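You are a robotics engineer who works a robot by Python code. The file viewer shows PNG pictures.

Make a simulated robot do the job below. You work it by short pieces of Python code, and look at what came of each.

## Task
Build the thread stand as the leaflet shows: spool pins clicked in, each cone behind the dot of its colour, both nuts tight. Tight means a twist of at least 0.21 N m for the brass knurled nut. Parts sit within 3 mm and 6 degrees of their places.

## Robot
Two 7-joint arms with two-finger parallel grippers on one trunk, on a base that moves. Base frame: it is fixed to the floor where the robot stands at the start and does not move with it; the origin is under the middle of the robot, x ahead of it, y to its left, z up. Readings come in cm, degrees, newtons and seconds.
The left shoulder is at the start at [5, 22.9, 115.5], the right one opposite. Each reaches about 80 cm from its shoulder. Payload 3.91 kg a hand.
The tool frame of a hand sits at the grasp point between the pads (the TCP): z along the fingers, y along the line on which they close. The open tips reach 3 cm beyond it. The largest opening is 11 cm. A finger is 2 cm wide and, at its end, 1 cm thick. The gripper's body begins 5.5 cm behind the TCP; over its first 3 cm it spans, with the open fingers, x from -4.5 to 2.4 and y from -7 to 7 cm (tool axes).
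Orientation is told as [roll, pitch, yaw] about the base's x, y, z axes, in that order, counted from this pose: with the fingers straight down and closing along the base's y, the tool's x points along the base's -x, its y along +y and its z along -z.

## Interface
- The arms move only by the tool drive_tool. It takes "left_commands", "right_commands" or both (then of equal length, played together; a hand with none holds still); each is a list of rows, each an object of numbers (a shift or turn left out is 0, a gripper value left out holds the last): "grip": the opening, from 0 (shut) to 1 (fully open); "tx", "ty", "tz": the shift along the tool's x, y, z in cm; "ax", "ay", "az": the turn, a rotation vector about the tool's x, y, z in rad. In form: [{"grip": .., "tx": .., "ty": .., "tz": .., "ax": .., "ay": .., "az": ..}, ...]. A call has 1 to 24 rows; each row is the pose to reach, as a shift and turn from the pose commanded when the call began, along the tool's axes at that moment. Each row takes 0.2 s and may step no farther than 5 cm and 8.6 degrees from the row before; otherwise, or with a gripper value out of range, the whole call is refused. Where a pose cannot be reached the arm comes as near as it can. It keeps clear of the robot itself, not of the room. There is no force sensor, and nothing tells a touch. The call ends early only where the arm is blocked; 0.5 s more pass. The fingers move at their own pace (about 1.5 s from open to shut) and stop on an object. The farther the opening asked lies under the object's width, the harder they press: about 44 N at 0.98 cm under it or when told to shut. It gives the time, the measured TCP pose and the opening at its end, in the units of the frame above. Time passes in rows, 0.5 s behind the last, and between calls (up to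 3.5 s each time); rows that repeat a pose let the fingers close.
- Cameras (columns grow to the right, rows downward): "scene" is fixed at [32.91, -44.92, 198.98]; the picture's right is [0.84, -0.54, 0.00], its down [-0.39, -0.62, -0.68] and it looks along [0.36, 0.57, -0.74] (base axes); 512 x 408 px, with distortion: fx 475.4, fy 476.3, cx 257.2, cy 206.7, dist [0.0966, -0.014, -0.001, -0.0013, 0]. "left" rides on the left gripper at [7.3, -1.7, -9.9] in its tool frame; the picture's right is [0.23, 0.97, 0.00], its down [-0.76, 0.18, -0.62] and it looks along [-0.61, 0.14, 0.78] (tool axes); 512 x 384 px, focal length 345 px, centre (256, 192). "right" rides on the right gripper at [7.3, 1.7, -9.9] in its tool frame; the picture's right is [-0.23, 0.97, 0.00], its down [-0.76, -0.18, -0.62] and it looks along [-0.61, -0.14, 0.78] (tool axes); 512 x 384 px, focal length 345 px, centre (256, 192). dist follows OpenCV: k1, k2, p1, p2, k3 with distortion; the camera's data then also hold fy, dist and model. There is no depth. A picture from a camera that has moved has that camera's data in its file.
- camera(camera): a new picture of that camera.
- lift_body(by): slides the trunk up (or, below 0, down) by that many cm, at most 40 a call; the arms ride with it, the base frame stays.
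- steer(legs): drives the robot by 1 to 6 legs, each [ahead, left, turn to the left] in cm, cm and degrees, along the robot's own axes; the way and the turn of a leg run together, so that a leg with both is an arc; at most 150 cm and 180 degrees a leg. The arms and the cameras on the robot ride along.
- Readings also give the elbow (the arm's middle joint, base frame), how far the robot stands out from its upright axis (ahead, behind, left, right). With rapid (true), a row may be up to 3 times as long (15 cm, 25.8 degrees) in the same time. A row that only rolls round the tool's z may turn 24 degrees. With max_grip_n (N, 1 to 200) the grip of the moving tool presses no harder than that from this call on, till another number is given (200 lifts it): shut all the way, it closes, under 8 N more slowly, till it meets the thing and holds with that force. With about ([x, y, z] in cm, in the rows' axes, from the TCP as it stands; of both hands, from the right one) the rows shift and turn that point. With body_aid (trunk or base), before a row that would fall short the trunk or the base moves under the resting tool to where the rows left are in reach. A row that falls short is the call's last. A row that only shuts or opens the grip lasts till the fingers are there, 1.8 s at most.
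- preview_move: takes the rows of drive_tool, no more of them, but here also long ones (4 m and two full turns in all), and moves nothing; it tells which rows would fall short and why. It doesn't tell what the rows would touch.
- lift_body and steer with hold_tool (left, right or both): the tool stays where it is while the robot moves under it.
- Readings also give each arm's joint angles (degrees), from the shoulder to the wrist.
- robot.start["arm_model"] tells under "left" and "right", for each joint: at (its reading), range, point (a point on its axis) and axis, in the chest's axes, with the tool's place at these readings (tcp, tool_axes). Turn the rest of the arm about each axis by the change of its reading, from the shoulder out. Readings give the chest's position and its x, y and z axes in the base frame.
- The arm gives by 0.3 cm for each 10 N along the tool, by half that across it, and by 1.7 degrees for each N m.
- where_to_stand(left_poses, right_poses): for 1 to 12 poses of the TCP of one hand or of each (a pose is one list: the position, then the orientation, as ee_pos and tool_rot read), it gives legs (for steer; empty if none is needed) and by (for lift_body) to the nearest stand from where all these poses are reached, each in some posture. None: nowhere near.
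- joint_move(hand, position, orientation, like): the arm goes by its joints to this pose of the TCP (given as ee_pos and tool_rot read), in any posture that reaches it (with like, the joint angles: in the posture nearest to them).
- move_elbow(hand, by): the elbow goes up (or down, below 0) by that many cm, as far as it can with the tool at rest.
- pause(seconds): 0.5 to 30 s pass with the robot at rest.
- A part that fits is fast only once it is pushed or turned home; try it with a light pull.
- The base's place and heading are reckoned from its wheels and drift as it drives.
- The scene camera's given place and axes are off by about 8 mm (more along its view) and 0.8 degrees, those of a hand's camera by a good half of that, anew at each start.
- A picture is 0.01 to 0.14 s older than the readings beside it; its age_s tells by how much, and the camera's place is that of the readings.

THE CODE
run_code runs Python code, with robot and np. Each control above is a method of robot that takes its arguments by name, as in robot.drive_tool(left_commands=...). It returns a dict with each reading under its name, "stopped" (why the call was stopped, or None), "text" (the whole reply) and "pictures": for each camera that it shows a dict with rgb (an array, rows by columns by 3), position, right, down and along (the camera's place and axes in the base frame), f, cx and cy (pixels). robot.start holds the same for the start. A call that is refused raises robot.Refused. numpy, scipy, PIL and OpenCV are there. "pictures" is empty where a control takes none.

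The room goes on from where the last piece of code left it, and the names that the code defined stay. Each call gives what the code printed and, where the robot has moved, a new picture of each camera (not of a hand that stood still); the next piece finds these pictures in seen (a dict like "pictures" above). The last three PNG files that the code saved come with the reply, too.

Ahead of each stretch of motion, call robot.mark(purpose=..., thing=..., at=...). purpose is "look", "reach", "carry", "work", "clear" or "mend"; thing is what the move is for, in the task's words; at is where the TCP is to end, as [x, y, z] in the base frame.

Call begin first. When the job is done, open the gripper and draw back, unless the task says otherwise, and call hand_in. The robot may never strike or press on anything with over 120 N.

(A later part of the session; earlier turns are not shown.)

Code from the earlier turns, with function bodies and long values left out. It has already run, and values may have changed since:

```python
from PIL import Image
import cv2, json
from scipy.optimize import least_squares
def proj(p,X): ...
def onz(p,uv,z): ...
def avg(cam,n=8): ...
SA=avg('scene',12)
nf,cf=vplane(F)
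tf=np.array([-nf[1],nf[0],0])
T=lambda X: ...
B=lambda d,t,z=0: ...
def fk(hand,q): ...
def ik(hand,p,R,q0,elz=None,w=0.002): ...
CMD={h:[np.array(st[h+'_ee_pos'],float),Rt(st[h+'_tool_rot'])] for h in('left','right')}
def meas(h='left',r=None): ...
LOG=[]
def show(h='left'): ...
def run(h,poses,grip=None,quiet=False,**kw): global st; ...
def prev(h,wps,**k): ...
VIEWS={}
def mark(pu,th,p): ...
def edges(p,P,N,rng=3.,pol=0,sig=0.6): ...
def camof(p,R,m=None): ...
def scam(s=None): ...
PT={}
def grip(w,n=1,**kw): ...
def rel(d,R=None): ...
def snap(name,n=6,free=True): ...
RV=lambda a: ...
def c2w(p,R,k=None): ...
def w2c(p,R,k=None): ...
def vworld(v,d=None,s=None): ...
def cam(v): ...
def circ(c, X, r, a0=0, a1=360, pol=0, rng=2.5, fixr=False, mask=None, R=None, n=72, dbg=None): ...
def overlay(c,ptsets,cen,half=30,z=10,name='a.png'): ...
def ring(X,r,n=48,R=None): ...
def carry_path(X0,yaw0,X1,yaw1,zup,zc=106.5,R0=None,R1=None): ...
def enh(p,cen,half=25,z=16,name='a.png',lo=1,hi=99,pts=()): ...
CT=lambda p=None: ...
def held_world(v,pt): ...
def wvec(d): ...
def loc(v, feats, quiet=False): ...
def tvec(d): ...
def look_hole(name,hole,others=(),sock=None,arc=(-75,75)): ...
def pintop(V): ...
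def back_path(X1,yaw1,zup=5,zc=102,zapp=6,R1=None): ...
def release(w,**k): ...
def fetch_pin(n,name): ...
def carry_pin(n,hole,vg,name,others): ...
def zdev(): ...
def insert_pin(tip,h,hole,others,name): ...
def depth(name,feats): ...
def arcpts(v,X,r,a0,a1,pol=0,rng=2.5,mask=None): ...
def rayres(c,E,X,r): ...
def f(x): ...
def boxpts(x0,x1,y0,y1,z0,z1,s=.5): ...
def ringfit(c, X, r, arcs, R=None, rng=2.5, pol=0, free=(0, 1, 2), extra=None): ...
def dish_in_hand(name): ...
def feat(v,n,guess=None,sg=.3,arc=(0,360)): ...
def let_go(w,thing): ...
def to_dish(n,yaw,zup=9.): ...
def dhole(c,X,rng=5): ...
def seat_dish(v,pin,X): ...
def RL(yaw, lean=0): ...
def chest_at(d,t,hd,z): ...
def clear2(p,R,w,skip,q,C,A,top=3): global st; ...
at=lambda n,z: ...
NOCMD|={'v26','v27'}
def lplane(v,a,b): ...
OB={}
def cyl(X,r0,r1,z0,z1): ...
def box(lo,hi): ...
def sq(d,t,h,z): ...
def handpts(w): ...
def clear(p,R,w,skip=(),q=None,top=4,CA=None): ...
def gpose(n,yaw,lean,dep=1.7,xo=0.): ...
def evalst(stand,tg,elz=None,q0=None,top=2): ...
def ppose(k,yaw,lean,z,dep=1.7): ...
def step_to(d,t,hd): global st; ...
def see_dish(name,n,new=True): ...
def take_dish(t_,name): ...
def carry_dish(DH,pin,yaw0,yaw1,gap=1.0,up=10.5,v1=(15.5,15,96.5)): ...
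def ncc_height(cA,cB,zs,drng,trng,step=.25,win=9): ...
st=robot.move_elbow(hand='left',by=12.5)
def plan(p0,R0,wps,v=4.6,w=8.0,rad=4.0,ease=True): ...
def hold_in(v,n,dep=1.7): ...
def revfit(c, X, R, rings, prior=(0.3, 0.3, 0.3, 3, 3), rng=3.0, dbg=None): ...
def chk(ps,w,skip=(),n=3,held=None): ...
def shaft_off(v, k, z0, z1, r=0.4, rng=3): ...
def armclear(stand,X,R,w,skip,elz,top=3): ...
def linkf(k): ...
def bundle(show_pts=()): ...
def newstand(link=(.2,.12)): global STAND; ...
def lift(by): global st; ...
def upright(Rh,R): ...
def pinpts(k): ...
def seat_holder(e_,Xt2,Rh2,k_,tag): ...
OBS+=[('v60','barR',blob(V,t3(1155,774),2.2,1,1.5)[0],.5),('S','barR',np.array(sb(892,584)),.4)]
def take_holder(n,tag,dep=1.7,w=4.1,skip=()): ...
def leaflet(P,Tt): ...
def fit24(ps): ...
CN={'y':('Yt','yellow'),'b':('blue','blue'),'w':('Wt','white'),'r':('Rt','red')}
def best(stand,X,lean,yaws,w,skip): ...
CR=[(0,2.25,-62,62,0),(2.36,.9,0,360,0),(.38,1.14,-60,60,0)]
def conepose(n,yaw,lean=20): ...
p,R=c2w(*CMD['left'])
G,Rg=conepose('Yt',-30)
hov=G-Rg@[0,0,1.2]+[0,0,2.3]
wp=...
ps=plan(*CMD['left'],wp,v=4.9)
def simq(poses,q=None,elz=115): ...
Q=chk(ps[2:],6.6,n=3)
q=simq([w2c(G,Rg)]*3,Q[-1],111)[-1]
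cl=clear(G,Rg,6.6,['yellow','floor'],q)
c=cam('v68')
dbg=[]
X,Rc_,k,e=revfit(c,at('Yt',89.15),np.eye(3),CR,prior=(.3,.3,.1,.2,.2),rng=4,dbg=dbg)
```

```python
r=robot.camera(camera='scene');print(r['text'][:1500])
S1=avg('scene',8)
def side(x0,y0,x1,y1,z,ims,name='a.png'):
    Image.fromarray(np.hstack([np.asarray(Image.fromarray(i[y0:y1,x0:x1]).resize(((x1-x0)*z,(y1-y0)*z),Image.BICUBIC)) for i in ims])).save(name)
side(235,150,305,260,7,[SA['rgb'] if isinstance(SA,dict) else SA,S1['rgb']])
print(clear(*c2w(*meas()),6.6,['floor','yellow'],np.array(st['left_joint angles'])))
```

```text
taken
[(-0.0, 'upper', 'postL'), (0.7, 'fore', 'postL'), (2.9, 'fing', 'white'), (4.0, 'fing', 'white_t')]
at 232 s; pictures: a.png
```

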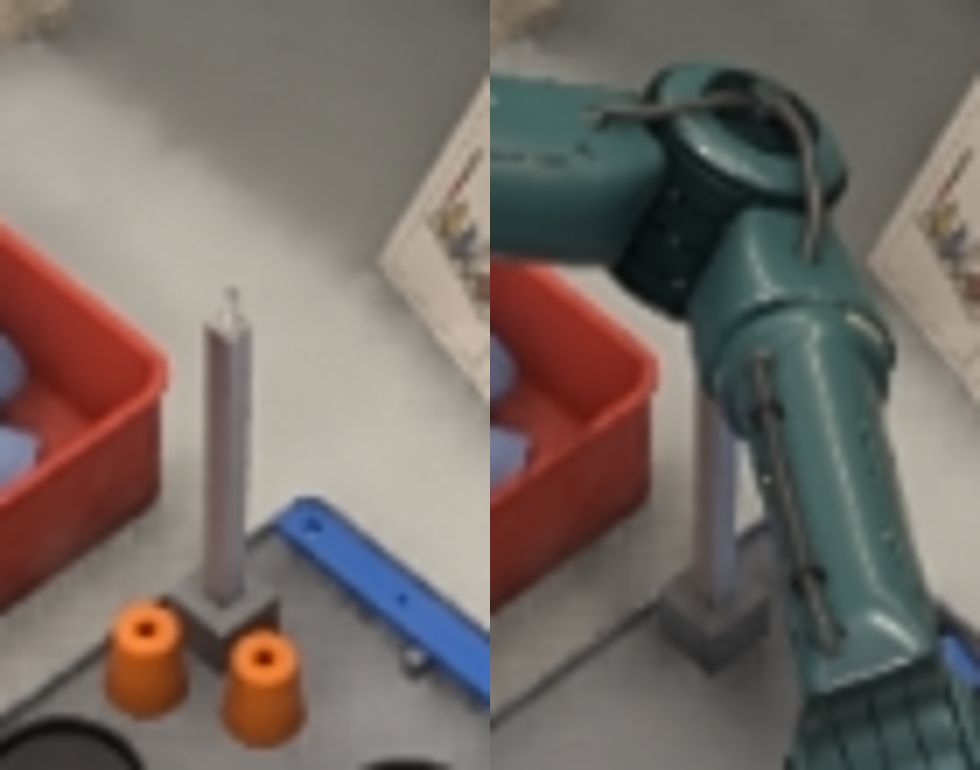

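```python
mark('reach','yellow cone',w2c(G,Rg)[0])
st=robot.move_elbow(hand='left',by=10);LOG.append(st);show();print(st['text'][:300])
print(clear(*c2w(*meas()),6.6,['floor','yellow'],np.array(st['left_joint angles'])))
S1=avg('scene',8);side(235,150,305,260,7,[SA['rgb'] if isinstance(SA,dict) else SA,S1['rgb']])
```

```text
left t 233.5 pos [81.11  1.87 92.65] rpy [0.1, -19.9, -19.7] w 6.6 dev [ 0.135 -0.109  0.012] q [  82.   43. -101.  109.   60.  -81.  106.] elbT [ 30.  13. 118.] stop None
time_s: 233.5
left_ee_pos: [81.11, 1.87, 92.65]
left_tool_rot: [0.1, -19.9, -19.7]
left_gripper_width: 6.6
left_joint angles: [82.3, 43.3, -101.1, 108.6, 59.5, -81.3, 106.0]
left_elbow: [88.72, 29.66, 118.05]
right_ee_pos: [38.95, -31.31, 128.88]
right_tool_rot: [0.0, -61.8, -32.0]
right_gripper_wid
[(2.9, 'fing', 'white'), (4.0, 'fing', 'white_t'), (5.6, 'cam', 'red_t'), (6.1, 'cam', 'blue_t')]
at 234 s; pictures: scene, a.png
```

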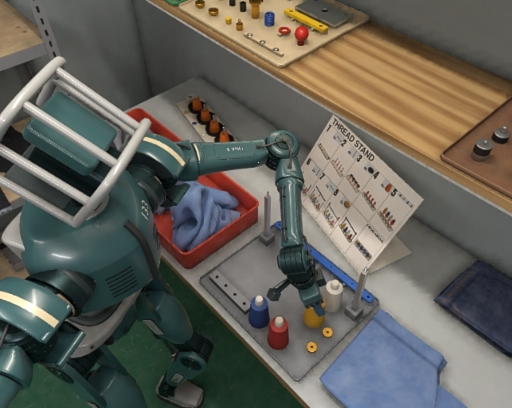

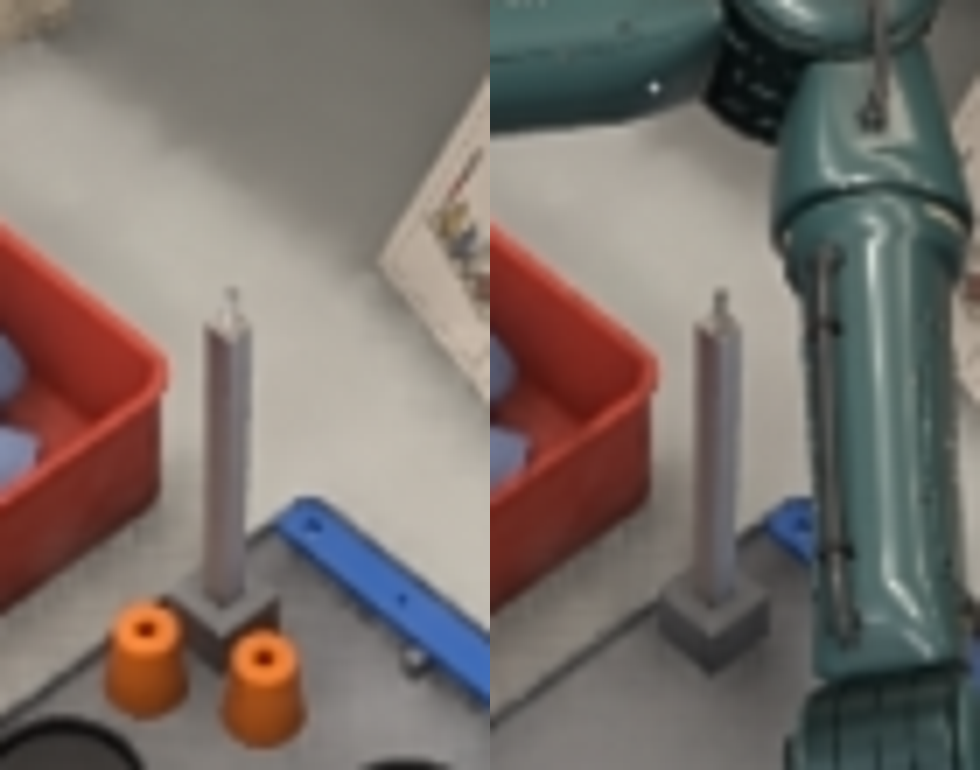

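```python
def conefit(c,X,R,prior=(.3,.3,.3,3,3),rng=3.,dbg=None,w=None,zs=(-8.,-.3)):
    # rings and both side outlines of a cone; X: centre of its shoulder. w: opening, to mask the fingers (c in the tool frame)
    X=np.array(X,float);cl=R.T@(c['position']-X);D=np.hypot(*cl[:2]);e=np.array([cl[0],cl[1],0])/D;e2=np.array([-e[1],e[0],0])
    L=[];Tg=[];Cc=[]
    for z,r,a0,a1,pol in [(0,2.25,-70,70,0),(2.36,.9,0,360,0),(-8.2,2.925,-55,55,0)]:
        th=np.radians(np.arange(a0,a1,3. if r>1 else 8.));U=np.cos(th)[:,None]*e+np.sin(th)[:,None]*e2
        L.append(r*U+[0,0,z]);Tg.append(-np.sin(th)[:,None]*e+np.cos(th)[:,None]*e2);Cc.append(np.tile([0,0,z],(len(th),1)))
    m=.675/8.2;a=np.arccos((2.25-m*cl[2])/D);z=np.linspace(*zs,40)
    for sg in(-1,1):
        U=np.cos(a)*e+sg*np.sin(a)*e2;L.append((2.25-m*z)[:,None]*U+z[:,None]*[0,0,1]);Tg.append(np.tile(-m*U+[0,0,1],(40,1)));Cc.append(z[:,None]*[0,0,1.])
    L,Tg,Cc=np.vstack(L),np.vstack(Tg),np.vstack(Cc);k=np.zeros(5)
    M=np.ones((384,512),np.uint8)
    if w is not None:
        for sg in(-1,1):
            P=np.array([[x,sg*y,z] for x in(-1.1,1.1) for y in(w/2,w/2+1.3) for z in(-3,3.15)]);cv2.fillConvexPoly(M,cv2.convexHull(proj(c,P).astype(np.int32)),0)
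        M=cv2.erode(M,np.ones((9,9),np.uint8))
    pr=lambda k,Q:proj(c,X+k[:3]+Q@(R@RV([k[3],k[4],0])).T)
    for it in range(5):
        P=pr(k,L);Tn=pr(k,L+1e-3*Tg)-P;N=np.stack([Tn[:,1],-Tn[:,0]],1);N/=np.linalg.norm(N,axis=1)[:,None];N*=np.sign(((P-pr(k,Cc))*N).sum(1))[:,None]
        E,g=edges(c,P,N,rng if it<3 else 1.5,0);ok=(g>3)&(P[:,1]>4)&(P[:,1]<380)&(M[np.clip(P[:,1],0,383).astype(int),np.clip(P[:,0],0,511).astype(int)]>0)
        s=least_squares(lambda k:np.concatenate([((pr(k,L)-E)*N).sum(1)[ok]/.5,k/np.array(prior)]),k,loss='soft_l1',f_scale=.5);k=s.x
    if dbg is not None:dbg+=[E[ok],pr(k,L)]
    return X+k[:3],R@RV([k[3],k[4],0]),k,np.median(np.abs(s.fun[:-5]))*.5
def take_cone(k_,tag,w=6.6):
    n,ob=CN[k_];V=snap(tag+'a');p,R=vworld(tag+'a')
    Xt,Rh,k,e=conefit(CT(V),R.T@(at(n,89.15)-p),R.T,prior=(.3,.3,.3,.2,.2),rng=5,w=w);t_=Xt-1.55*Rh[:,2]-[0,0,1.8];print('to go',R@t_,k,e)
    assert e<.25 and np.abs(k[:3]).max()<.6
    dW=R@t_;lat=wvec([dW[0],dW[1],0]);dz=np.array([0,0,dW[2]])
    run('left',[rel(lat*f+dz*f) for f in(.3,.68,.93,1)],w,quiet=True)
    grip(0,max_grip_n=20)
    V=snap(tag+'b',free=False);dbg=[];Xt,Rh,k,e=conefit(CT(V),Xt-t_,Rh,prior=(.2,.2,.2,1,1),dbg=dbg,w=st['left_gripper_width']);print(Xt,k,e)
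    overlay(CT(V),dbg,(256,115),half=115,z=4);OB.pop(ob);OB.pop(ob+'_t');return Xt,Rh
Xt,Rh=take_cone('y','v69')
```

```text
to go [ 0.393 -0.116 -3.482] [-0.006 -0.027  0.088 -0.006  0.292] 0.12081918022041135
left t 236.1 pos [81.36  1.77 89.21] rpy [0.2, -19.9, -19.7] w 4.92 dev [-0.008 -0.093  0.054] q [  78.   42. -102.  105.   56.  -78.  106.] elbT [ 29.  13. 116.] stop None
[-0.494 -0.005  0.197] [ 0.039 -0.008 -0.147 -0.075 -0.681] 0.30152400028453785
at 236 s; pictures: scene, left, a.png
```

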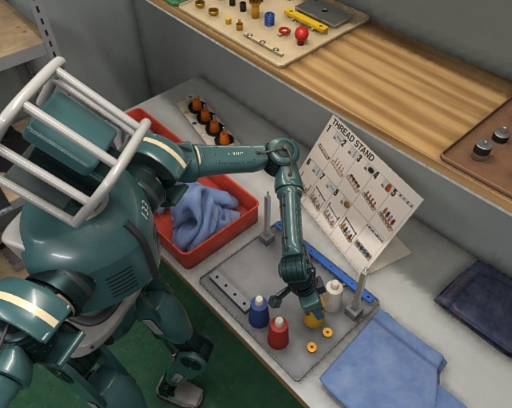

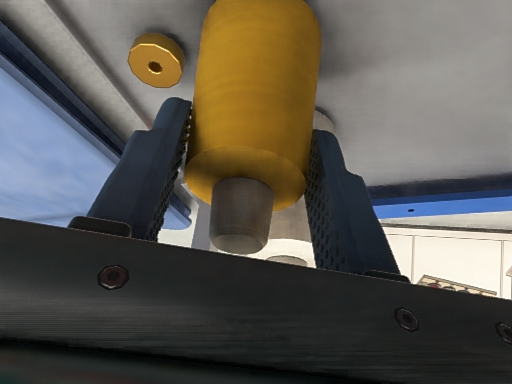

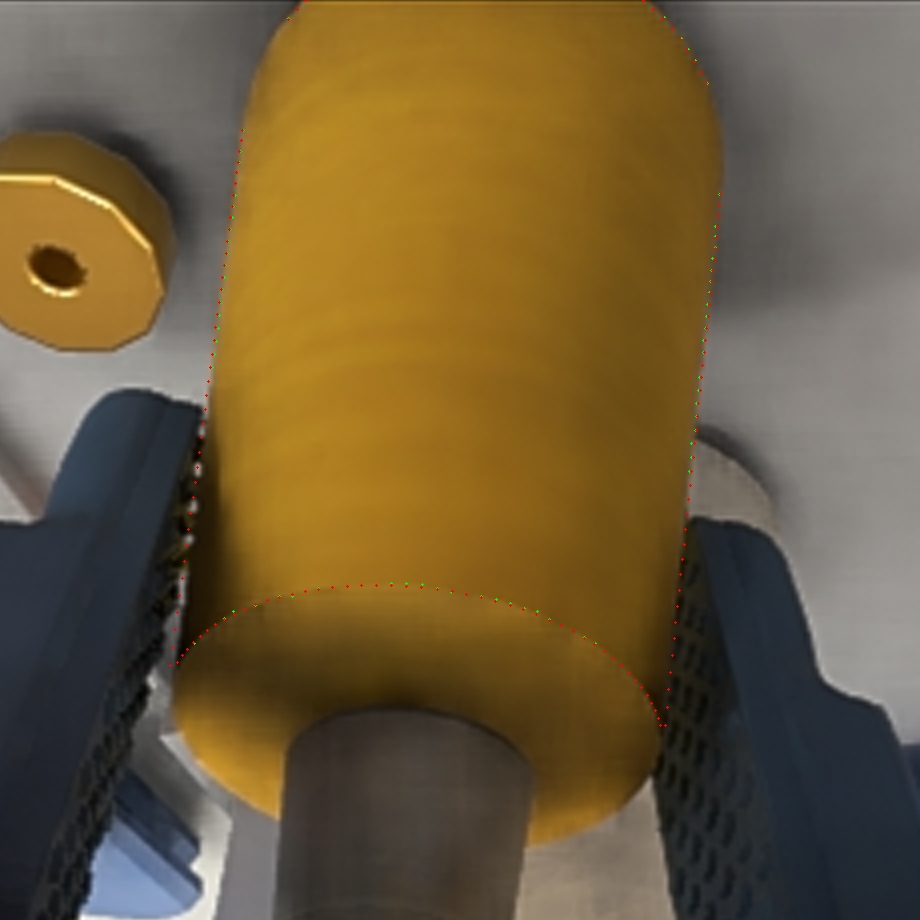

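```python
def simq(poses,q=None,elz=None):
    q=np.array(st['left_joint angles'],float) if q is None else q;C=np.array(st['chest position']);A=np.array(st['chest axes']).T;Q=[]
    for p,R in poses:
        if elz:q,e=ik('left',A.T@(p-C),A.T@R,q,elz=elz-C[2],w=.03)
        q,e=ik('left',A.T@(p-C),A.T@R,q,w=.01);Q.append(q)
    return Q
p,R=vworld('v69b');Rh=R.T;CB=Xt-8.8*Rh[:,2]
cone_pts=lambda Xt,Rh:np.vstack([ring(Xt+z*Rh[:,2],r,16,Rh) for z,r in((-8.8,2.95),(-4.4,2.6),(0,2.25))])
held=cone_pts(Xt,Rh);p,R=c2w(*CMD['left'])
wp=[w2c(p+[0,0,5],R),w2c(B(21,-3,100),RL(-22,20)),w2c(B(37,7,100),RL(-10,20))]
ps=plan(*CMD['left'],wp);Q=chk(ps[1:],4.9,held=held,n=4);prev('left',wp)
for tt in(12,16,20,24):
    pw,Rw=B(37,tt,100),RL(-10,20);P=pw+held@Rw.T;Tt=np.stack([P@nf-cf,P@tf,P[:,2]],1)
    print(tt,clear(pw,Rw,4.9,['floor'],None,2),min((round(float(f(P,Tt).min()),1),k) for k,f in OB.items() if k!='floor'))
C=np.array(st['chest position']);A=np.array(st['chest axes']).T;print([T(C+A@x).round(0) for x in fk('left',Q[-1])[2]])
```

```text
9 rows; end q [ 90.  90. -97. 118.  66. -82.  86.] maxj4 127 min room [((1.3, 'held', 'white'), 0), ((2.3, 'held', 'white'), 1), ((4.4, 'body', 'postL'), 5), ((4.7, 'body', 'postL'), 6)]
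10 rows
every row is in reach
12 [(2.1, 'cam', 'postL'), (5.1, 'body', 'postL')] (6.9, 'postL')
16 [(2.0, 'cam', 'postL'), (4.5, 'body', 'postL')] (6.3, 'postL')
20 [(2.7, 'cam', 'postL'), (3.8, 'body', 'postL')] (5.0, 'bin')
24 [(4.2, 'body', 'postL'), (6.1, 'cam', 'postL')] (4.4, 'bin')
[array([ -4.,  24., 122.]), array([  2.,  27., 122.]), array([ 10.,  31., 122.]), array([ 31.,  38., 121.]), array([ 32.,  28., 120.]), array([ 31.,   8., 118.]), array([ 32.,   8., 113.])]
at 236 s; pictures: scene
```

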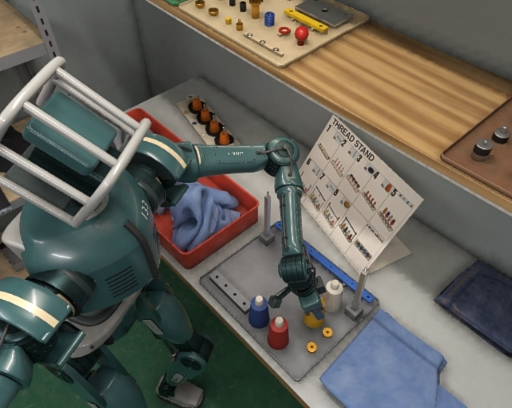

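```python
wp=[w2c(p+B(-.7,.4,6)-B(0,0),R),w2c(B(21,-3,102),RL(-22,20)),w2c(B(37,7,103),RL(-10,20))]
ps=plan(*CMD['left'],wp)
mark('carry','yellow cone',at('0hy',91))
run('left',ps,0)
V=snap('v70',free=False);Xt2,Rh2,k,e=conefit(CT(V),Xt,Rh,prior=(.2,.2,.2,3,3),w=st['left_gripper_width']);print(k,e)
assert np.abs(k[3:]).max()<4 and st['left_gripper_width']>4.7
step_to(-21.3,38,-65)
```

```text
left t 238.7 pos [ 97.21  24.68 102.97] rpy [-0.1, -20.0, 0.0] w 4.92 dev [0.126 0.021 0.034] q [ 89.  91. -92. 119.  69. -86.  84.] elbT [ 31.  38. 122.] stop None
[ 0.003  0.002  0.    -0.043 -0.508] 0.27718659767809195
base [-21.468  37.108   0.   ] -65.07193286445073 None
left t 240.4 pos [ 94.13  40.3  103.02] rpy [-0.1, -20.0, 0.0] w 4.92 dev [0. 0. 0.] q [ 89.  90. -92. 119.  69. -86.  84.] elbT [ 30.  54. 122.] stop None
at 240 s; pictures: scene, right, left
```

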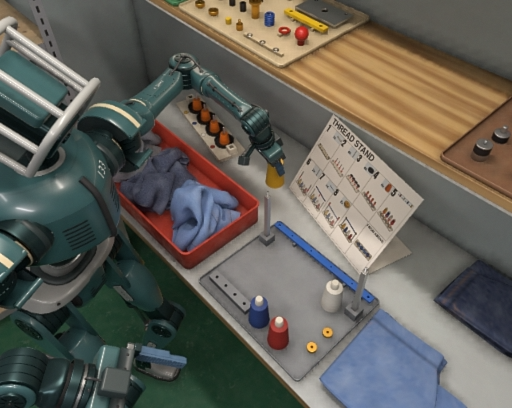

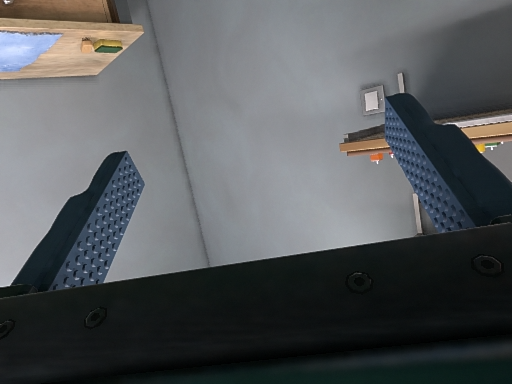

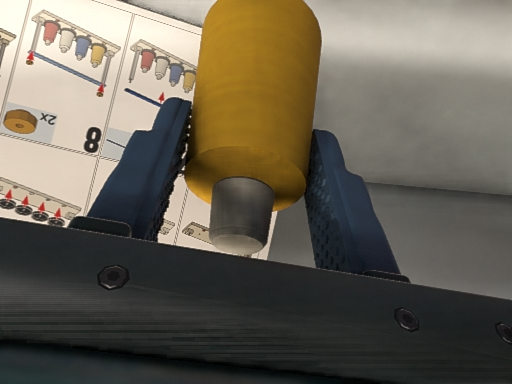

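```python
def cone_way(k_,Xt,Rh,yaw,via,gap=1.3):
    Rp=upright(Rh,RL(yaw,20));CB=Xt-8.8*Rh[:,2];tgt=PT['top'+k_]+[0,0,gap]-Rp@CB
    return via+[w2c(tgt+B(-1.5,-2,2.6)-B(0,0),Rp),w2c(tgt,Rp)],tgt,Rp
held=cone_pts(Xt2,Rh2)
wp,tgt,Rp=cone_way('y',Xt2,Rh2,22,[w2c(B(43,48,103),RL(5,20))])
ps=plan(*CMD['left'],wp);Q=chk(ps,4.9,held=held,n=4);prev('left',wp+[w2c(tgt-[0,0,8.6],Rp)]);print(T(tgt))
c=camof(tgt,Rp)
for n in PT:
    if n.startswith(('0','top')):
        u=proj(c,PT[n])
        if 0<u[0]<512 and -30<u[1]<384:print(n,u.round(1))
```

```text
17 rows; end q [101. 123. -96.  34.  85. -67.  -1.] maxj4 123 min room [((2.7, 'held', 'piny'), 15), ((2.8, 'held', 'piny'), 16), ((3.1, 'held', 'piny'), 14), ((4.0, 'held', 'pinb'), 13)]
18 rows
every row is in reach
[52.361 83.321 99.084]
0sockL [324.3  40.5]
topy [263.8  23.9]
at 240 s; pictures: scene
```

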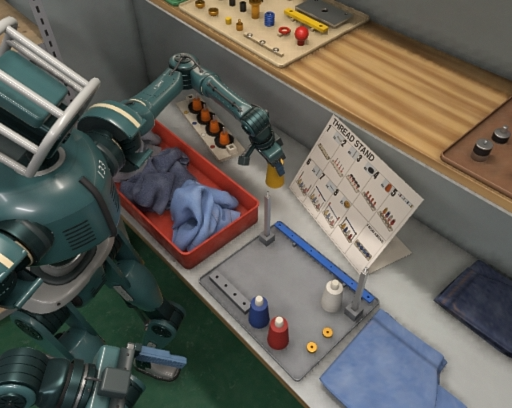

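```python
pre=tgt+B(-1.5,-7,1.2)-B(0,0)
c=camof(pre,Rp)
for n in PT:
    if n.startswith(('0','top')):
        u=proj(c,PT[n])
        if 0<u[0]<512 and -30<u[1]<384:print(n,u.round(1))
wp=[w2c(B(43,48,103),RL(5,20)),w2c(pre,Rp)]
ps=plan(*CMD['left'],wp);chk(ps,4.9,held=held,n=2)
mark('carry','yellow cone',tgt-[0,0,8.3]);run('left',ps,0)
def showmap(v,names=None,name='a.png'):
    c=cam(v);im=np.asarray(Image.fromarray(VIEWS[v]['rgb']).resize((1024,768),Image.BICUBIC)).copy()
    for n in names or [n for n in PT if n.startswith(('0','top'))]:
        u=proj(c,PT[n])
        if 0<u[0]<512 and 0<u[1]<384 and (PT[n]-c['position'])@c['along']>0:print(n,u.round(1));cv2.circle(im,(int(round(2*u[0]+.5)),int(round(2*u[1]+.5))),2,(0,255,0),-1)
    Image.fromarray(im).save(name)
V=snap('v71');showmap('v71')
```

```text
0hy [334.   25.1]
0sockL [372.   90.7]
0dy [397.6 -18.3]
topy [337.5  91.5]
topb [257.5  -2.8]
15 rows; end q [ 95. 132. -96.  64.  81. -68.  20.] maxj4 123 min room [((2.9, 'held', 'pinb'), 12), ((3.0, 'held', 'pinb'), 14)]
left t 243.8 pos [ 98.29  95.31 100.29] rpy [0.0, -19.3, 32.1] w 4.92 dev [-0.162 -0.055  0.013] q [ 94. 132. -96.  64.  82. -68.  20.] elbT [ 15.  70. 120.] stop None
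0hy [333.   25.9]
0sockL [371.   91.1]
topy [336.4  91.9]
at 244 s; pictures: scene, left, a.png
```

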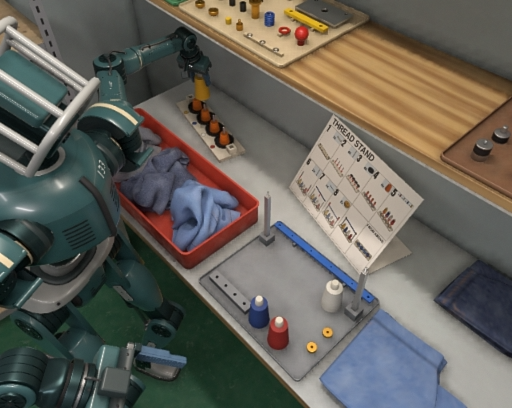

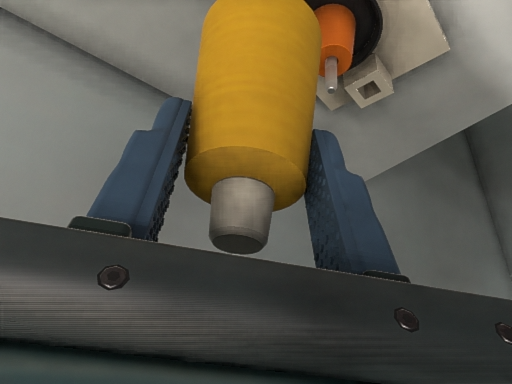

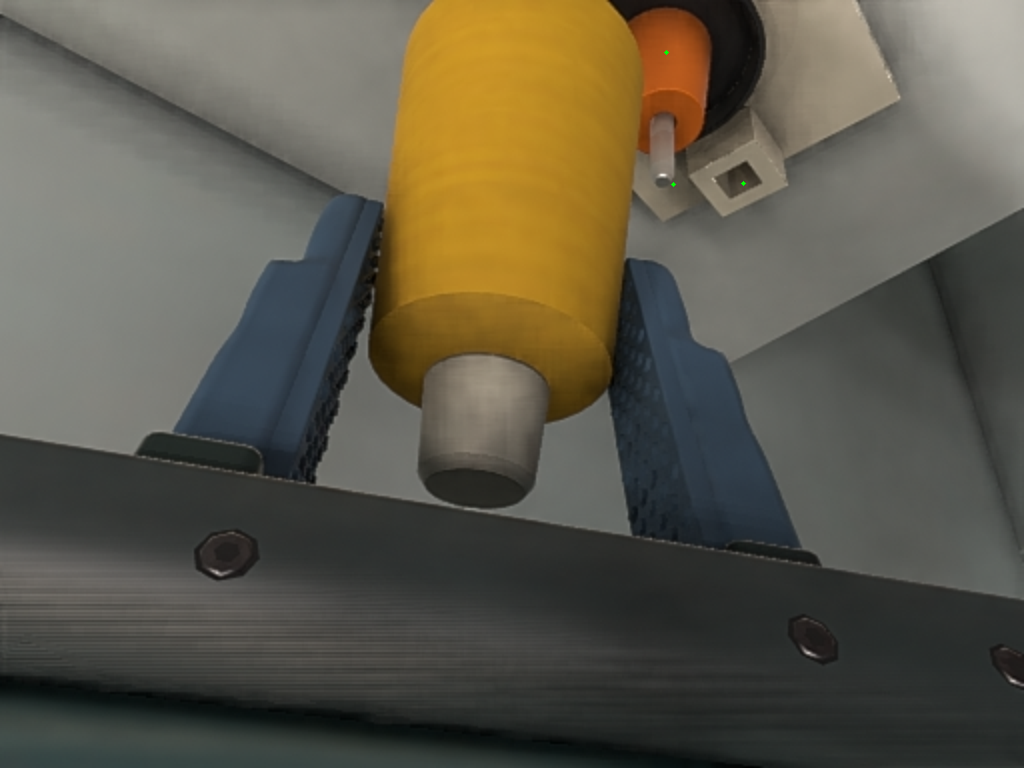

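```python
for k_ in 'ybwr':print(k_,T(PT['top'+k_]),T(PT['0h'+k_]),[(o[0],np.round(o[2],1)) for o in OBS if o[1]=='top'+k_])
feat('v71','0sockL',guess=(369,89.3))
OBS.append(('v66','topb',np.array([382.7,125.5]),.6));OBS.append(('v66','0sockL',np.array([501.0,128.7]),.7))
bundle(['0sockL','0hy','topy'])
c=cam('v71');X,r,e,m=circ(c,onz(c,(331,90.8),88.97),.23,rng=1.5,fixr=True);print(T(X),proj(c,X),e)
dbg=[];X,R_,k,e=revfit(c,at('0hy',85.9),np.eye(3),[(0,1.375,-30,30,0),(-4,1.9,-40,40,0)],prior=(.3,.3,.02,.2,.2),dbg=dbg);print(T(X),e)
enh(V,(345,55),half=55,z=8,pts=dbg+[proj(c,[PT['topy'],at('0hy',88.97)])])
```

```text
y [52.852 83.516 88.961] [52.821 83.552 81.513] [('v18', array([430.2, 192.9])), ('v54', array([249., 120.])), ('v58', array([380.7, 125.8]))]
b [51.028 75.768 88.935] [51.022 75.752 81.513] [('v21', array([431.6, 190.2])), ('v32', array([219.4, 237.6]))]
w [49.241 67.966 88.941] [49.222 67.953 81.512] [('v24', array([428.8, 187.5])), ('v37', array([219.1, 241.2]))]
r [47.409 60.161 88.948] [47.42  60.154 81.513] [('v42', array([221.3, 237.2]))]
0sockL [54.162 89.015 83.699]
chi2 266 nobs 203 m [-0.144  0.324  0.169  0.123 -0.396 -0.424] big [('v58', 'topy', array([2.6, 0.8]))]
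stand [-0.08   0.186  0.011  0.07 ] G [-0.07  -0.007  0.047  0.013  0.053 -0.008]
0sockL [54.127 89.217 83.704] [0.063 0.054 0.056]
0hy [52.825 83.548 81.517] [0.056 0.048 0.055]
topy [52.856 83.513 88.965] [0.059 0.052 0.058]
[52.992 83.403 88.97 ] [331.224  91.238] 0.08821016534281043
[52.934 83.556 85.903] 0.08640560090446026
at 244 s; pictures: a.png
```

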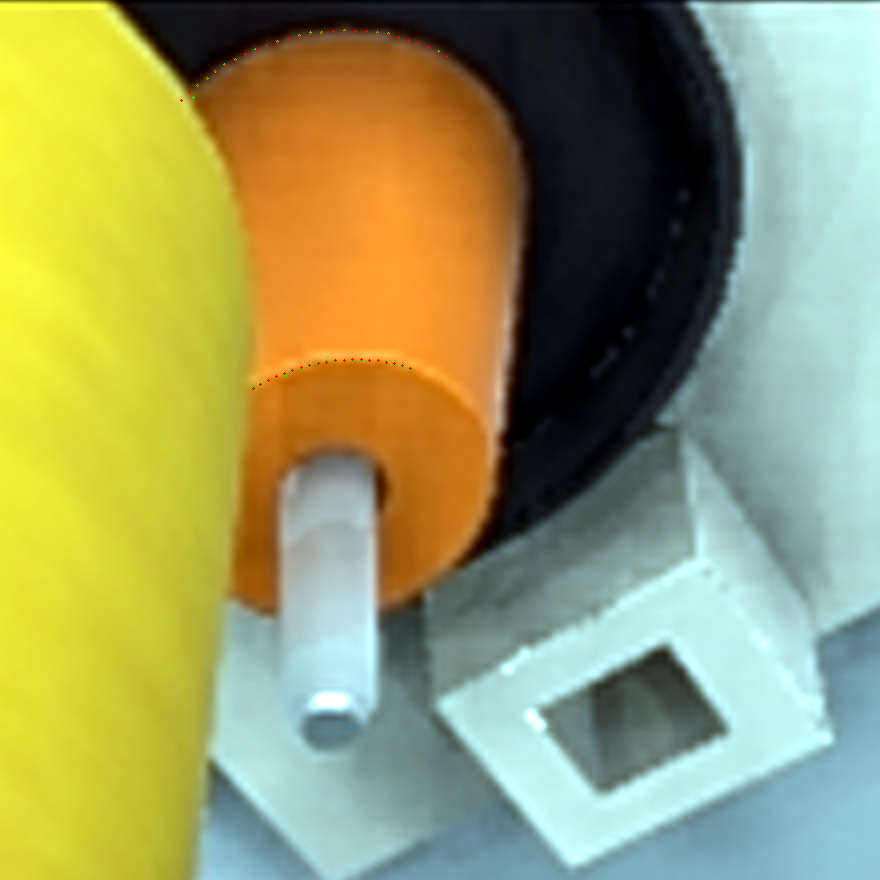

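```python
V=VIEWS['v71'];Xt2,Rh2,k,e=conefit(CT(V),Xt2,Rh2,prior=(.2,.2,.2,3,3),w=4.92);print(k,e)
p,R=vworld('v71');foot=p+R@(Xt2-8.8*Rh2[:,2]);print('foot',T(foot),'axis',R@Rh2[:,2])
aim=B(52.89,83.54,0);d=wvec([*(aim-foot)[:2],0]);dz=85.2-foot[2]
ps=plan(*CMD['left'],[rel(d+[0,0,-.6]),(*rel(d+[0,0,dz]),.6)],v=3.2,rad=1.6);print(len(ps))
run('left',ps,0);print('zdev',zdev())
V=snap('v72',free=False);Xt3,Rh3,k,e=conefit(CT(V),Xt2,Rh2,prior=(.2,.2,.2,3,3),w=4.92);print(k,e)
p,R=vworld('v72');print('foot',T(p+R@(Xt3-8.8*Rh3[:,2])),'axis',R@Rh3[:,2])
```

```text
[-0.063  0.019  0.152  0.168  0.789] 0.13633160486951068
foot [51.203 76.695 91.403] axis [0.012 0.009 1.   ]
8
left t 245.9 pos [ 98.8  102.43  94.04] rpy [0.1, -19.3, 32.2] w 4.92 dev [-0.099  0.029 -0.033] q [ 111.  121. -106.   28.   85.  -63.   -4.] elbT [ 21.  66. 117.] stop None
zdev -0.08967925044107972
[-0.001 -0.003  0.002  0.005  0.071] 0.13421529629421358
foot [52.854 83.651 85.213] axis [0.014 0.009 1.   ]
at 246 s; pictures: scene, left
```

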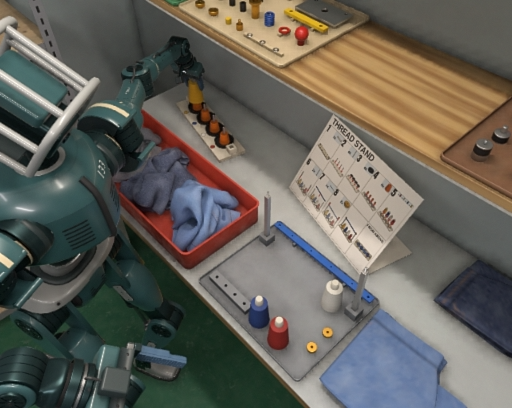

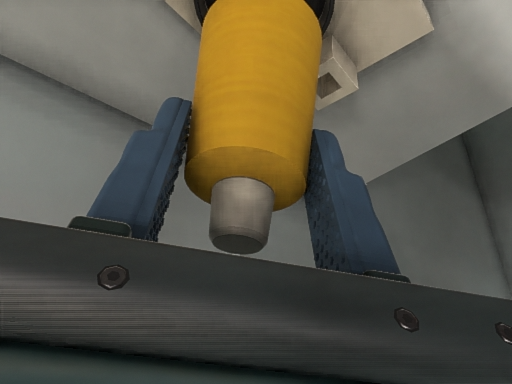

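```python
d=wvec(B(.02,-.08,0)-B(0,0))
run('left',[rel(d-[0,0,z]) for z in(.7,1.7,2.4,2.7)],0);print('zdev',zdev())
if zdev()<.03:
    run('left',[rel([0,0,-z]) for z in(.45,.75)],0);print('zdev',zdev())
V=snap('v73',free=False);Xt3,Rh3,k,e=conefit(CT(V),Xt2,Rh2,prior=(.2,.2,.2,3,3),w=4.92);print(k,e)
p,R=vworld('v73');print('foot',T(p+R@(Xt3-8.8*Rh3[:,2])),'axis',R@Rh3[:,2]);showmap('v73')
```

```text
left t 247.1 pos [ 98.85 102.47  91.38] rpy [0.0, -19.3, 32.1] w 4.92 dev [-0.083  0.145  0.007] q [ 118.  119. -110.   22.   83.  -60.   -8.] elbT [ 22.  65. 115.] stop None
zdev -0.04968046530801473
left t 247.8 pos [ 98.83 102.4   90.88] rpy [0.1, -19.4, 32.2] w 4.92 dev [-0.103  0.075  0.257] q [ 120.  118. -111.   20.   83.  -60.   -9.] elbT [ 22.  65. 115.] stop None
zdev 0.20031919722894997
[ 0.015 -0.003 -0.022 -0.034  0.197] 0.2312708265469477
foot [52.916 83.508 81.982] axis [0.013 0.01  1.   ]
0hy [264.5  30.2]
0sockL [328.6 125.9]
topy [250.5 143.6]
at 248 s; pictures: scene, left, a.png
```

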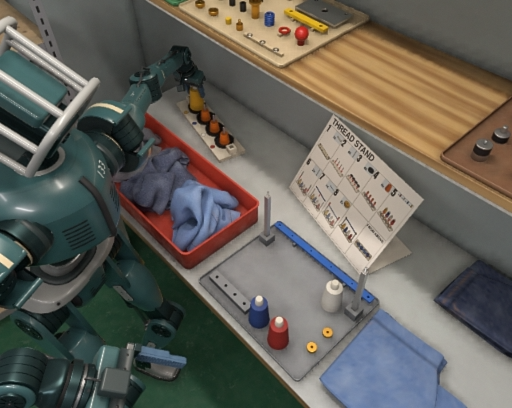

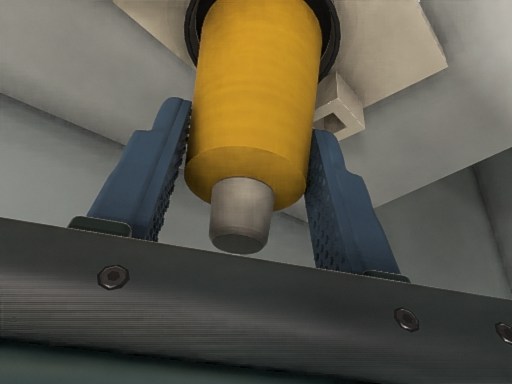

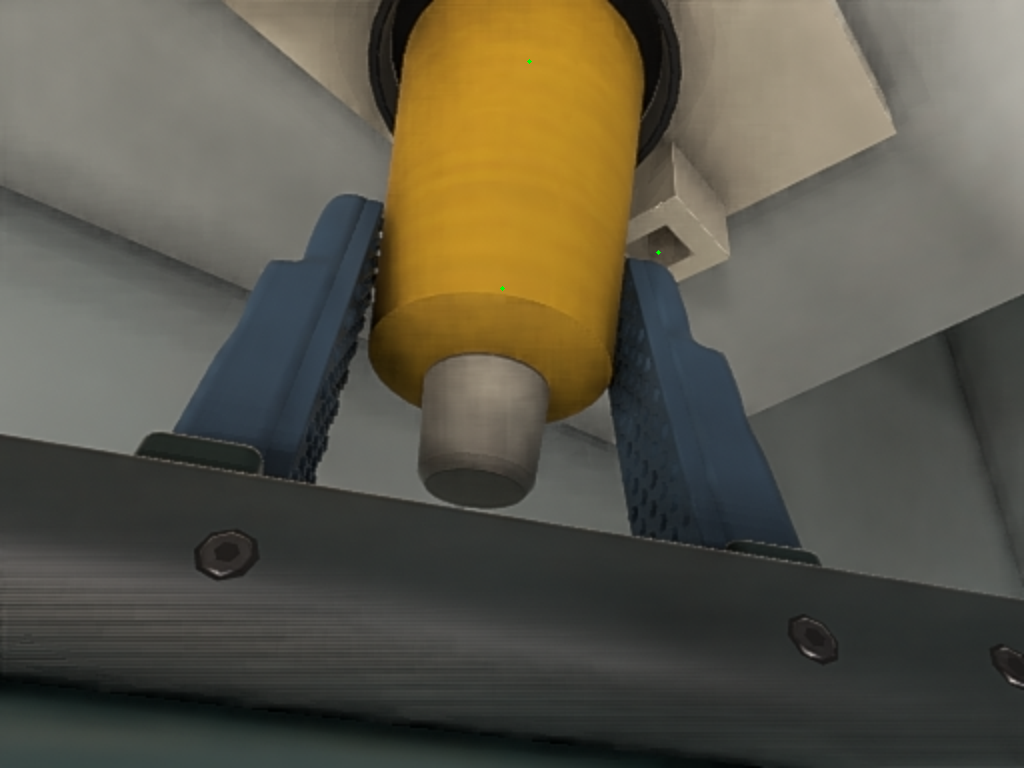

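```python
def placed(k_):OB['c'+k_]=cyl(PT['0h'+k_],2.95,2.25,82.5,90.8);OB['c'+k_+'_t']=cyl(PT['0h'+k_],1.15,1.0,90.7,93.1)
placed('y')
def elbows(Q):
    C=np.array(st['chest position']);A=np.array(st['chest axes']).T;return [tuple(T(C+A@fk('left',q)[2][3]).round(0)) for q in Q]
def cone_reach(k_,yaw,via,lean=20):
    p,R=c2w(*CMD['left']);G,Rg=conepose(CN[k_][0],yaw,lean);hov=G-Rg@[0,0,1.2]+[0,0,2.3]
    wp=[w2c(p-R@[0,0,2.5]+[0,0,4.5],R)]+via+[w2c(hov+B(1,2,7)-B(0,0),Rg),w2c(hov,Rg)]
    ps=plan(*CMD['left'],wp,v=4.9);Q=chk(ps,6.6,n=7);print(np.array(elbows(Q[::3])).tolist());prev('left',wp,v=4.9)
    q=simq([w2c(G,Rg)],Q[-1])[-1];print(clear(G,Rg,6.6,[CN[k_][1],'floor'],q),q.round(0),elbows([q]));return ps
ps=cone_reach('b',-65,[w2c(B(42,55,103),RL(5,15)),w2c(B(36,30,104),RL(-15,10)),w2c(B(26,10,106),RL(-40,15))])
```

```text
26 rows; end q [ 80.  30. -99. 105.  57. -75.  81.] maxj4 122 min room [((-0.1, 'fing', 'postL'), 15), ((0.6, 'fing', 'postL'), 17), ((0.9, 'fing', 'cy'), 0), ((1.2, 'fing', 'blue'), 25), ((1.4, 'fing', 'blue'), 24), ((1.8, 'fing', 'blue_t'), 23), ((1.8, 'fing', 'cy_t'), 1)]
[[21.0, 66.0, 116.0], [13.0, 71.0, 119.0], [12.0, 72.0, 121.0], [17.0, 70.0, 121.0], [25.0, 62.0, 122.0], [31.0, 51.0, 122.0], [32.0, 39.0, 123.0], [29.0, 28.0, 121.0], [26.0, 24.0, 117.0]]
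26 rows
every row is in reach
[(3.2, 'fing', 'red'), (4.2, 'fing', 'rack'), (4.6, 'fing', 'red_t'), (6.4, 'body', 'red_t')] [  76.   29. -101.  101.   54.  -71.   81.] [(np.float64(25.0), np.float64(24.0), np.float64(115.0))]
at 248 s; pictures: scene
```

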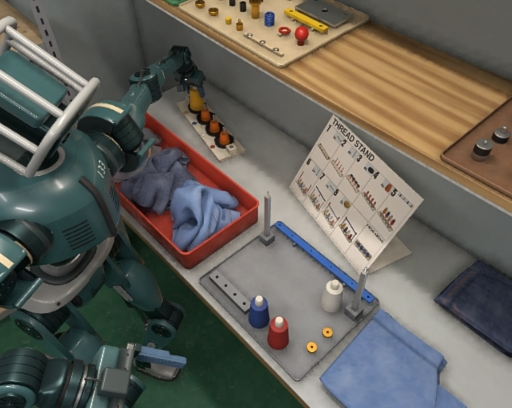

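```python
ps=cone_reach('b',-65,[w2c(B(43,55,103),RL(5,15)),w2c(B(36.5,15,105),RL(-22,12)),w2c(B(26,4,105),RL(-42,16))])
```

```text
27 rows; end q [ 80.  30. -99. 105.  57. -75.  81.] maxj4 118 min room [((0.9, 'fing', 'cy'), 0), ((1.2, 'fing', 'blue'), 26), ((1.4, 'fing', 'blue'), 25), ((1.8, 'fing', 'blue_t'), 24), ((1.8, 'fing', 'cy_t'), 1), ((3.1, 'fing', 'cy_t'), 2), ((3.7, 'fing', 'blue_t'), 23)]
[[21.0, 66.0, 116.0], [13.0, 71.0, 119.0], [12.0, 72.0, 121.0], [18.0, 69.0, 121.0], [26.0, 61.0, 122.0], [32.0, 49.0, 122.0], [32.0, 38.0, 123.0], [30.0, 31.0, 122.0], [26.0, 24.0, 118.0]]
27 rows
every row is in reach
[(3.2, 'fing', 'red'), (4.2, 'fing', 'rack'), (4.6, 'fing', 'red_t'), (6.4, 'body', 'red_t')] [  77.   29. -101.  101.   54.  -71.   81.] [(np.float64(25.0), np.float64(23.0), np.float64(115.0))]
at 248 s; pictures: scene
```

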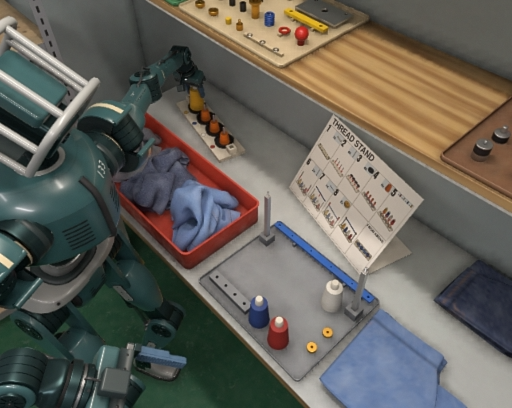

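```python
def leave_cone(thing):
    p,R=c2w(*CMD['left']);top=w2c(p-R@[0,0,2.5]+[0,0,4.8],R)
    mark('clear',thing,top[0]);ps=[tuple(CMD['left'])]+plan(*CMD['left'],[top],v=3.)
    run('left',ps,6.4,max_grip_n=200)
def cone_reach(k_,yaw,via,lean=20):
    G,Rg=conepose(CN[k_][0],yaw,lean);hov=G-Rg@[0,0,1.2]+[0,0,3.]
    wp=via+[w2c(hov+B(1,2.5,6)-B(0,0),Rg),w2c(hov,Rg)]
    ps=fit24(plan(*CMD['left'],wp,v=4.95));Q=chk(ps,6.6,n=5);print(np.array(elbows(Q[::3])).tolist());prev('left',wp,v=4.95)
    q=simq([w2c(G,Rg)],Q[-1])[-1];print(clear(G,Rg,6.6,[CN[k_][1],'floor'],q),q.round(0),np.array(elbows([q])));return ps
leave_cone('yellow cone')
V=snap('v74');c=cam('v74');dbg=[];X,R_,k,e=conefit(c,at('0hy',90.7),np.eye(3),prior=(.3,.3,.3,2,2),dbg=dbg,rng=4);print(T(X),k,e);overlay(c,dbg,(256,100),half=100,z=4)
VIA=[w2c(B(43,55,103),RL(5,15)),w2c(B(36.5,15,105),RL(-22,12)),w2c(B(26,4,105),RL(-42,16))]
ps=cone_reach('b',-65,VIA)
```

```text
left t 249.6 pos [ 98.09 102.    97.93] rpy [0.1, -19.4, 32.2] w 6.37 dev [-0.135  0.115  0.149] q [102. 125. -98.  39.  83. -66.   2.] elbT [ 18.  68. 118.] stop None
[53.051 83.58  90.545] [ 0.216  0.071 -0.155 -2.816  3.54 ] 0.1665478986807656
24 rows; end q [ 80.  31. -98. 105.  58. -76.  81.] maxj4 118 min room [((1.5, 'fing', 'blue'), 23), ((2.1, 'fing', 'blue_t'), 22), ((2.5, 'fing', 'cy_t'), 0), ((4.1, 'fing', 'blue_t'), 21), ((4.5, 'fing', 'cy_t'), 1)]
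[[17.0, 69.0, 118.0], [12.0, 72.0, 120.0], [14.0, 71.0, 121.0], [22.0, 65.0, 122.0], [30.0, 54.0, 122.0], [32.0, 43.0, 122.0], [31.0, 34.0, 122.0], [27.0, 26.0, 120.0]]
25 rows
every row is in reach
[(3.2, 'fing', 'red'), (4.2, 'fing', 'rack'), (4.6, 'fing', 'red_t'), (6.4, 'body', 'red_t')] [  76.   29. -100.  101.   54.  -72.   81.] [[ 25.  24. 115.]]
at 250 s; pictures: scene, left, a.png
```

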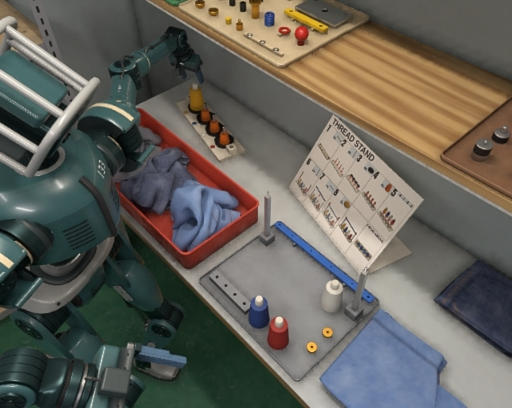

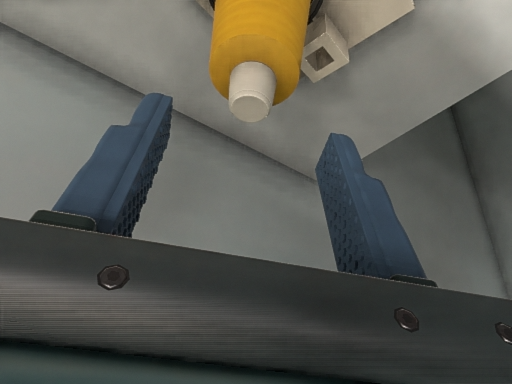

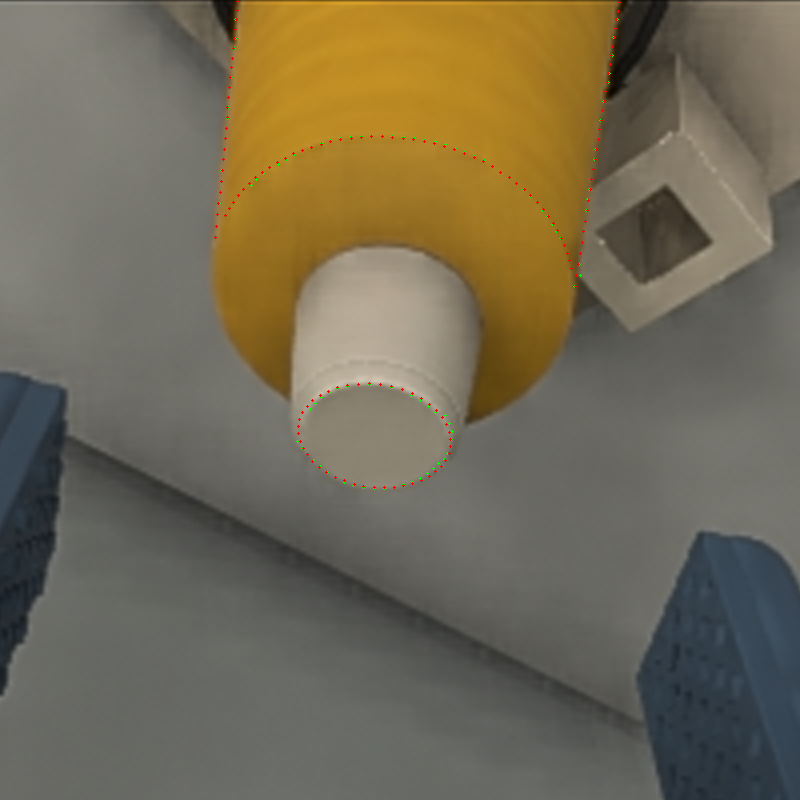

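```python
for v,X0 in(('v69a',at('Yt',89.15)),('v68',at('Yt',89.15)),('v74',at('0hy',90.7))):
    for pr in((.3,.3,.3,3,3),(.3,.3,.3,.05,.05)):
        X,R_,k,e=conefit(cam(v),X0,np.eye(3),prior=pr,rng=4);print(v,T(X),k[3:],round(e,3))
    c=cam(v)
    a,r1,e1,_=circ(c,[X0[0],X0[1],X0[2]],2.25,-110,110,rng=4);b,r2,e2,_=circ(c,[X0[0],X0[1],X0[2]+2.36],.9,rng=4);print('   shoulder',T(a),round(r1,3),'top',T(b),round(r2,3))
S1=avg('scene',8);cs=scam();cs['rgb']=S1['rgb']
enh(cs,(197,100),half=25,z=16,pts=[proj(cs,ring(at('0hy',90.7),2.25)),proj(cs,ring(at('0hy',93.06),.9,16)),proj(cs,ring(at('0hy',82.5),2.92))])
```

```text
v69a [ 18.01  -12.987  89.068] [0.036 0.489] 0.118
v69a [ 18.007 -12.987  89.085] [-0.036  0.022] 0.122
   shoulder [ 17.94  -12.959  89.15 ] 2.232 top [ 17.978 -12.971  91.51 ] 0.847
v68 [ 18.003 -12.994  89.081] [0.018 0.426] 0.128
v68 [ 17.998 -12.993  89.099] [-0.041  0.019] 0.141
   shoulder [ 17.939 -12.972  89.15 ] 2.234 top [ 17.984 -12.987  91.51 ] 0.852
v74 [53.05  83.58  90.544] [-2.834  3.562] 0.168
v74 [53.061 83.59  90.671] [0.008 0.031] 0.235
   shoulder [53.043 83.583 90.7  ] 2.243 top [53.081 83.588 93.06 ] 0.826
at 250 s; pictures: a.png
```

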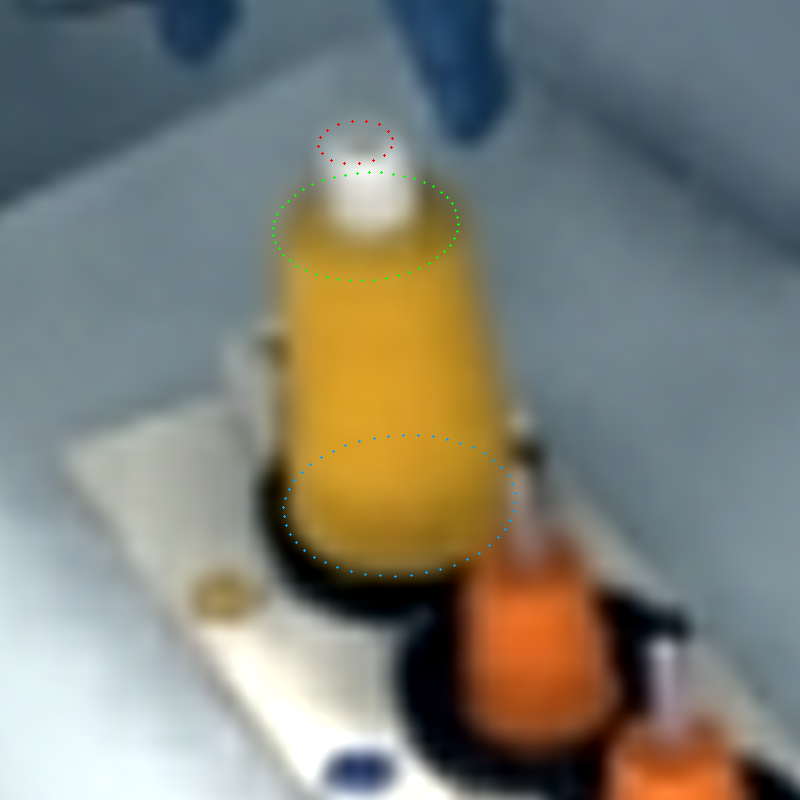

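```python
NOCMD.add('v74');feat('v74','0sockL');bundle(['0sockL'])
X,R_,k,e=conefit(cam('v74'),at('0hy',90.7),np.eye(3),prior=(.3,.3,.05,.05,.05),rng=4);print(T(X),T(X)-T(PT['0hy']),e)
ps=cone_reach('b',-65,VIA)
mark('reach','blue cone',w2c(*conepose('blue',-65))[0]);run('left',ps,6.6)
V=snap('v75');c=cam('v75');dbg=[]
X,Rc_,k,e=conefit(c,at('blue',89.15),np.eye(3),prior=(.4,.4,.1,.2,.2),rng=6,dbg=dbg);print(T(X),k,e)
overlay(c,dbg,(256,110),half=110,z=4)
```

```text
0sockL [54.096 89.19  83.704]
chi2 267 nobs 204 m [-0.144  0.324  0.169  0.123 -0.395 -0.425] big [('v58', 'topy', array([2.6, 0.8]))]
stand [-0.072  0.203  0.011  0.067] G [-0.073 -0.011  0.045  0.008  0.055 -0.005]
0sockL [54.126 89.216 83.704] [0.063 0.054 0.056]
[53.082 83.61  90.682] [0.258 0.062 9.165] 0.24555982459682235
24 rows; end q [ 80.  30. -98. 105.  58. -76.  81.] maxj4 118 min room [((1.5, 'fing', 'blue'), 23), ((2.1, 'fing', 'blue_t'), 22), ((2.5, 'fing', 'cy_t'), 0), ((4.1, 'fing', 'blue_t'), 21), ((4.5, 'fing', 'cy_t'), 1)]
[[17.0, 69.0, 118.0], [12.0, 72.0, 120.0], [14.0, 71.0, 121.0], [22.0, 65.0, 122.0], [30.0, 54.0, 122.0], [32.0, 43.0, 122.0], [31.0, 34.0, 122.0], [27.0, 26.0, 120.0]]
25 rows
every row is in reach
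[(3.2, 'fing', 'red'), (4.2, 'fing', 'rack'), (4.6, 'fing', 'red_t'), (6.4, 'body', 'red_t')] [  76.   29. -100.  101.   54.  -72.   81.] [[ 25.  24. 115.]]
left t 254.8 pos [68.61 10.39 93.13] rpy [0.3, -20.0, -54.9] w 6.56 dev [-0.019 -0.005 -0.213] q [ 78.  30. -95. 105.  57. -78.  80.] elbT [ 26.  24. 116.] stop None
[ 6.703 -2.786 89.163] [-0.065 -0.043  0.013  0.453  0.447] 0.14803777231296106
at 255 s; pictures: scene, left, a.png
```

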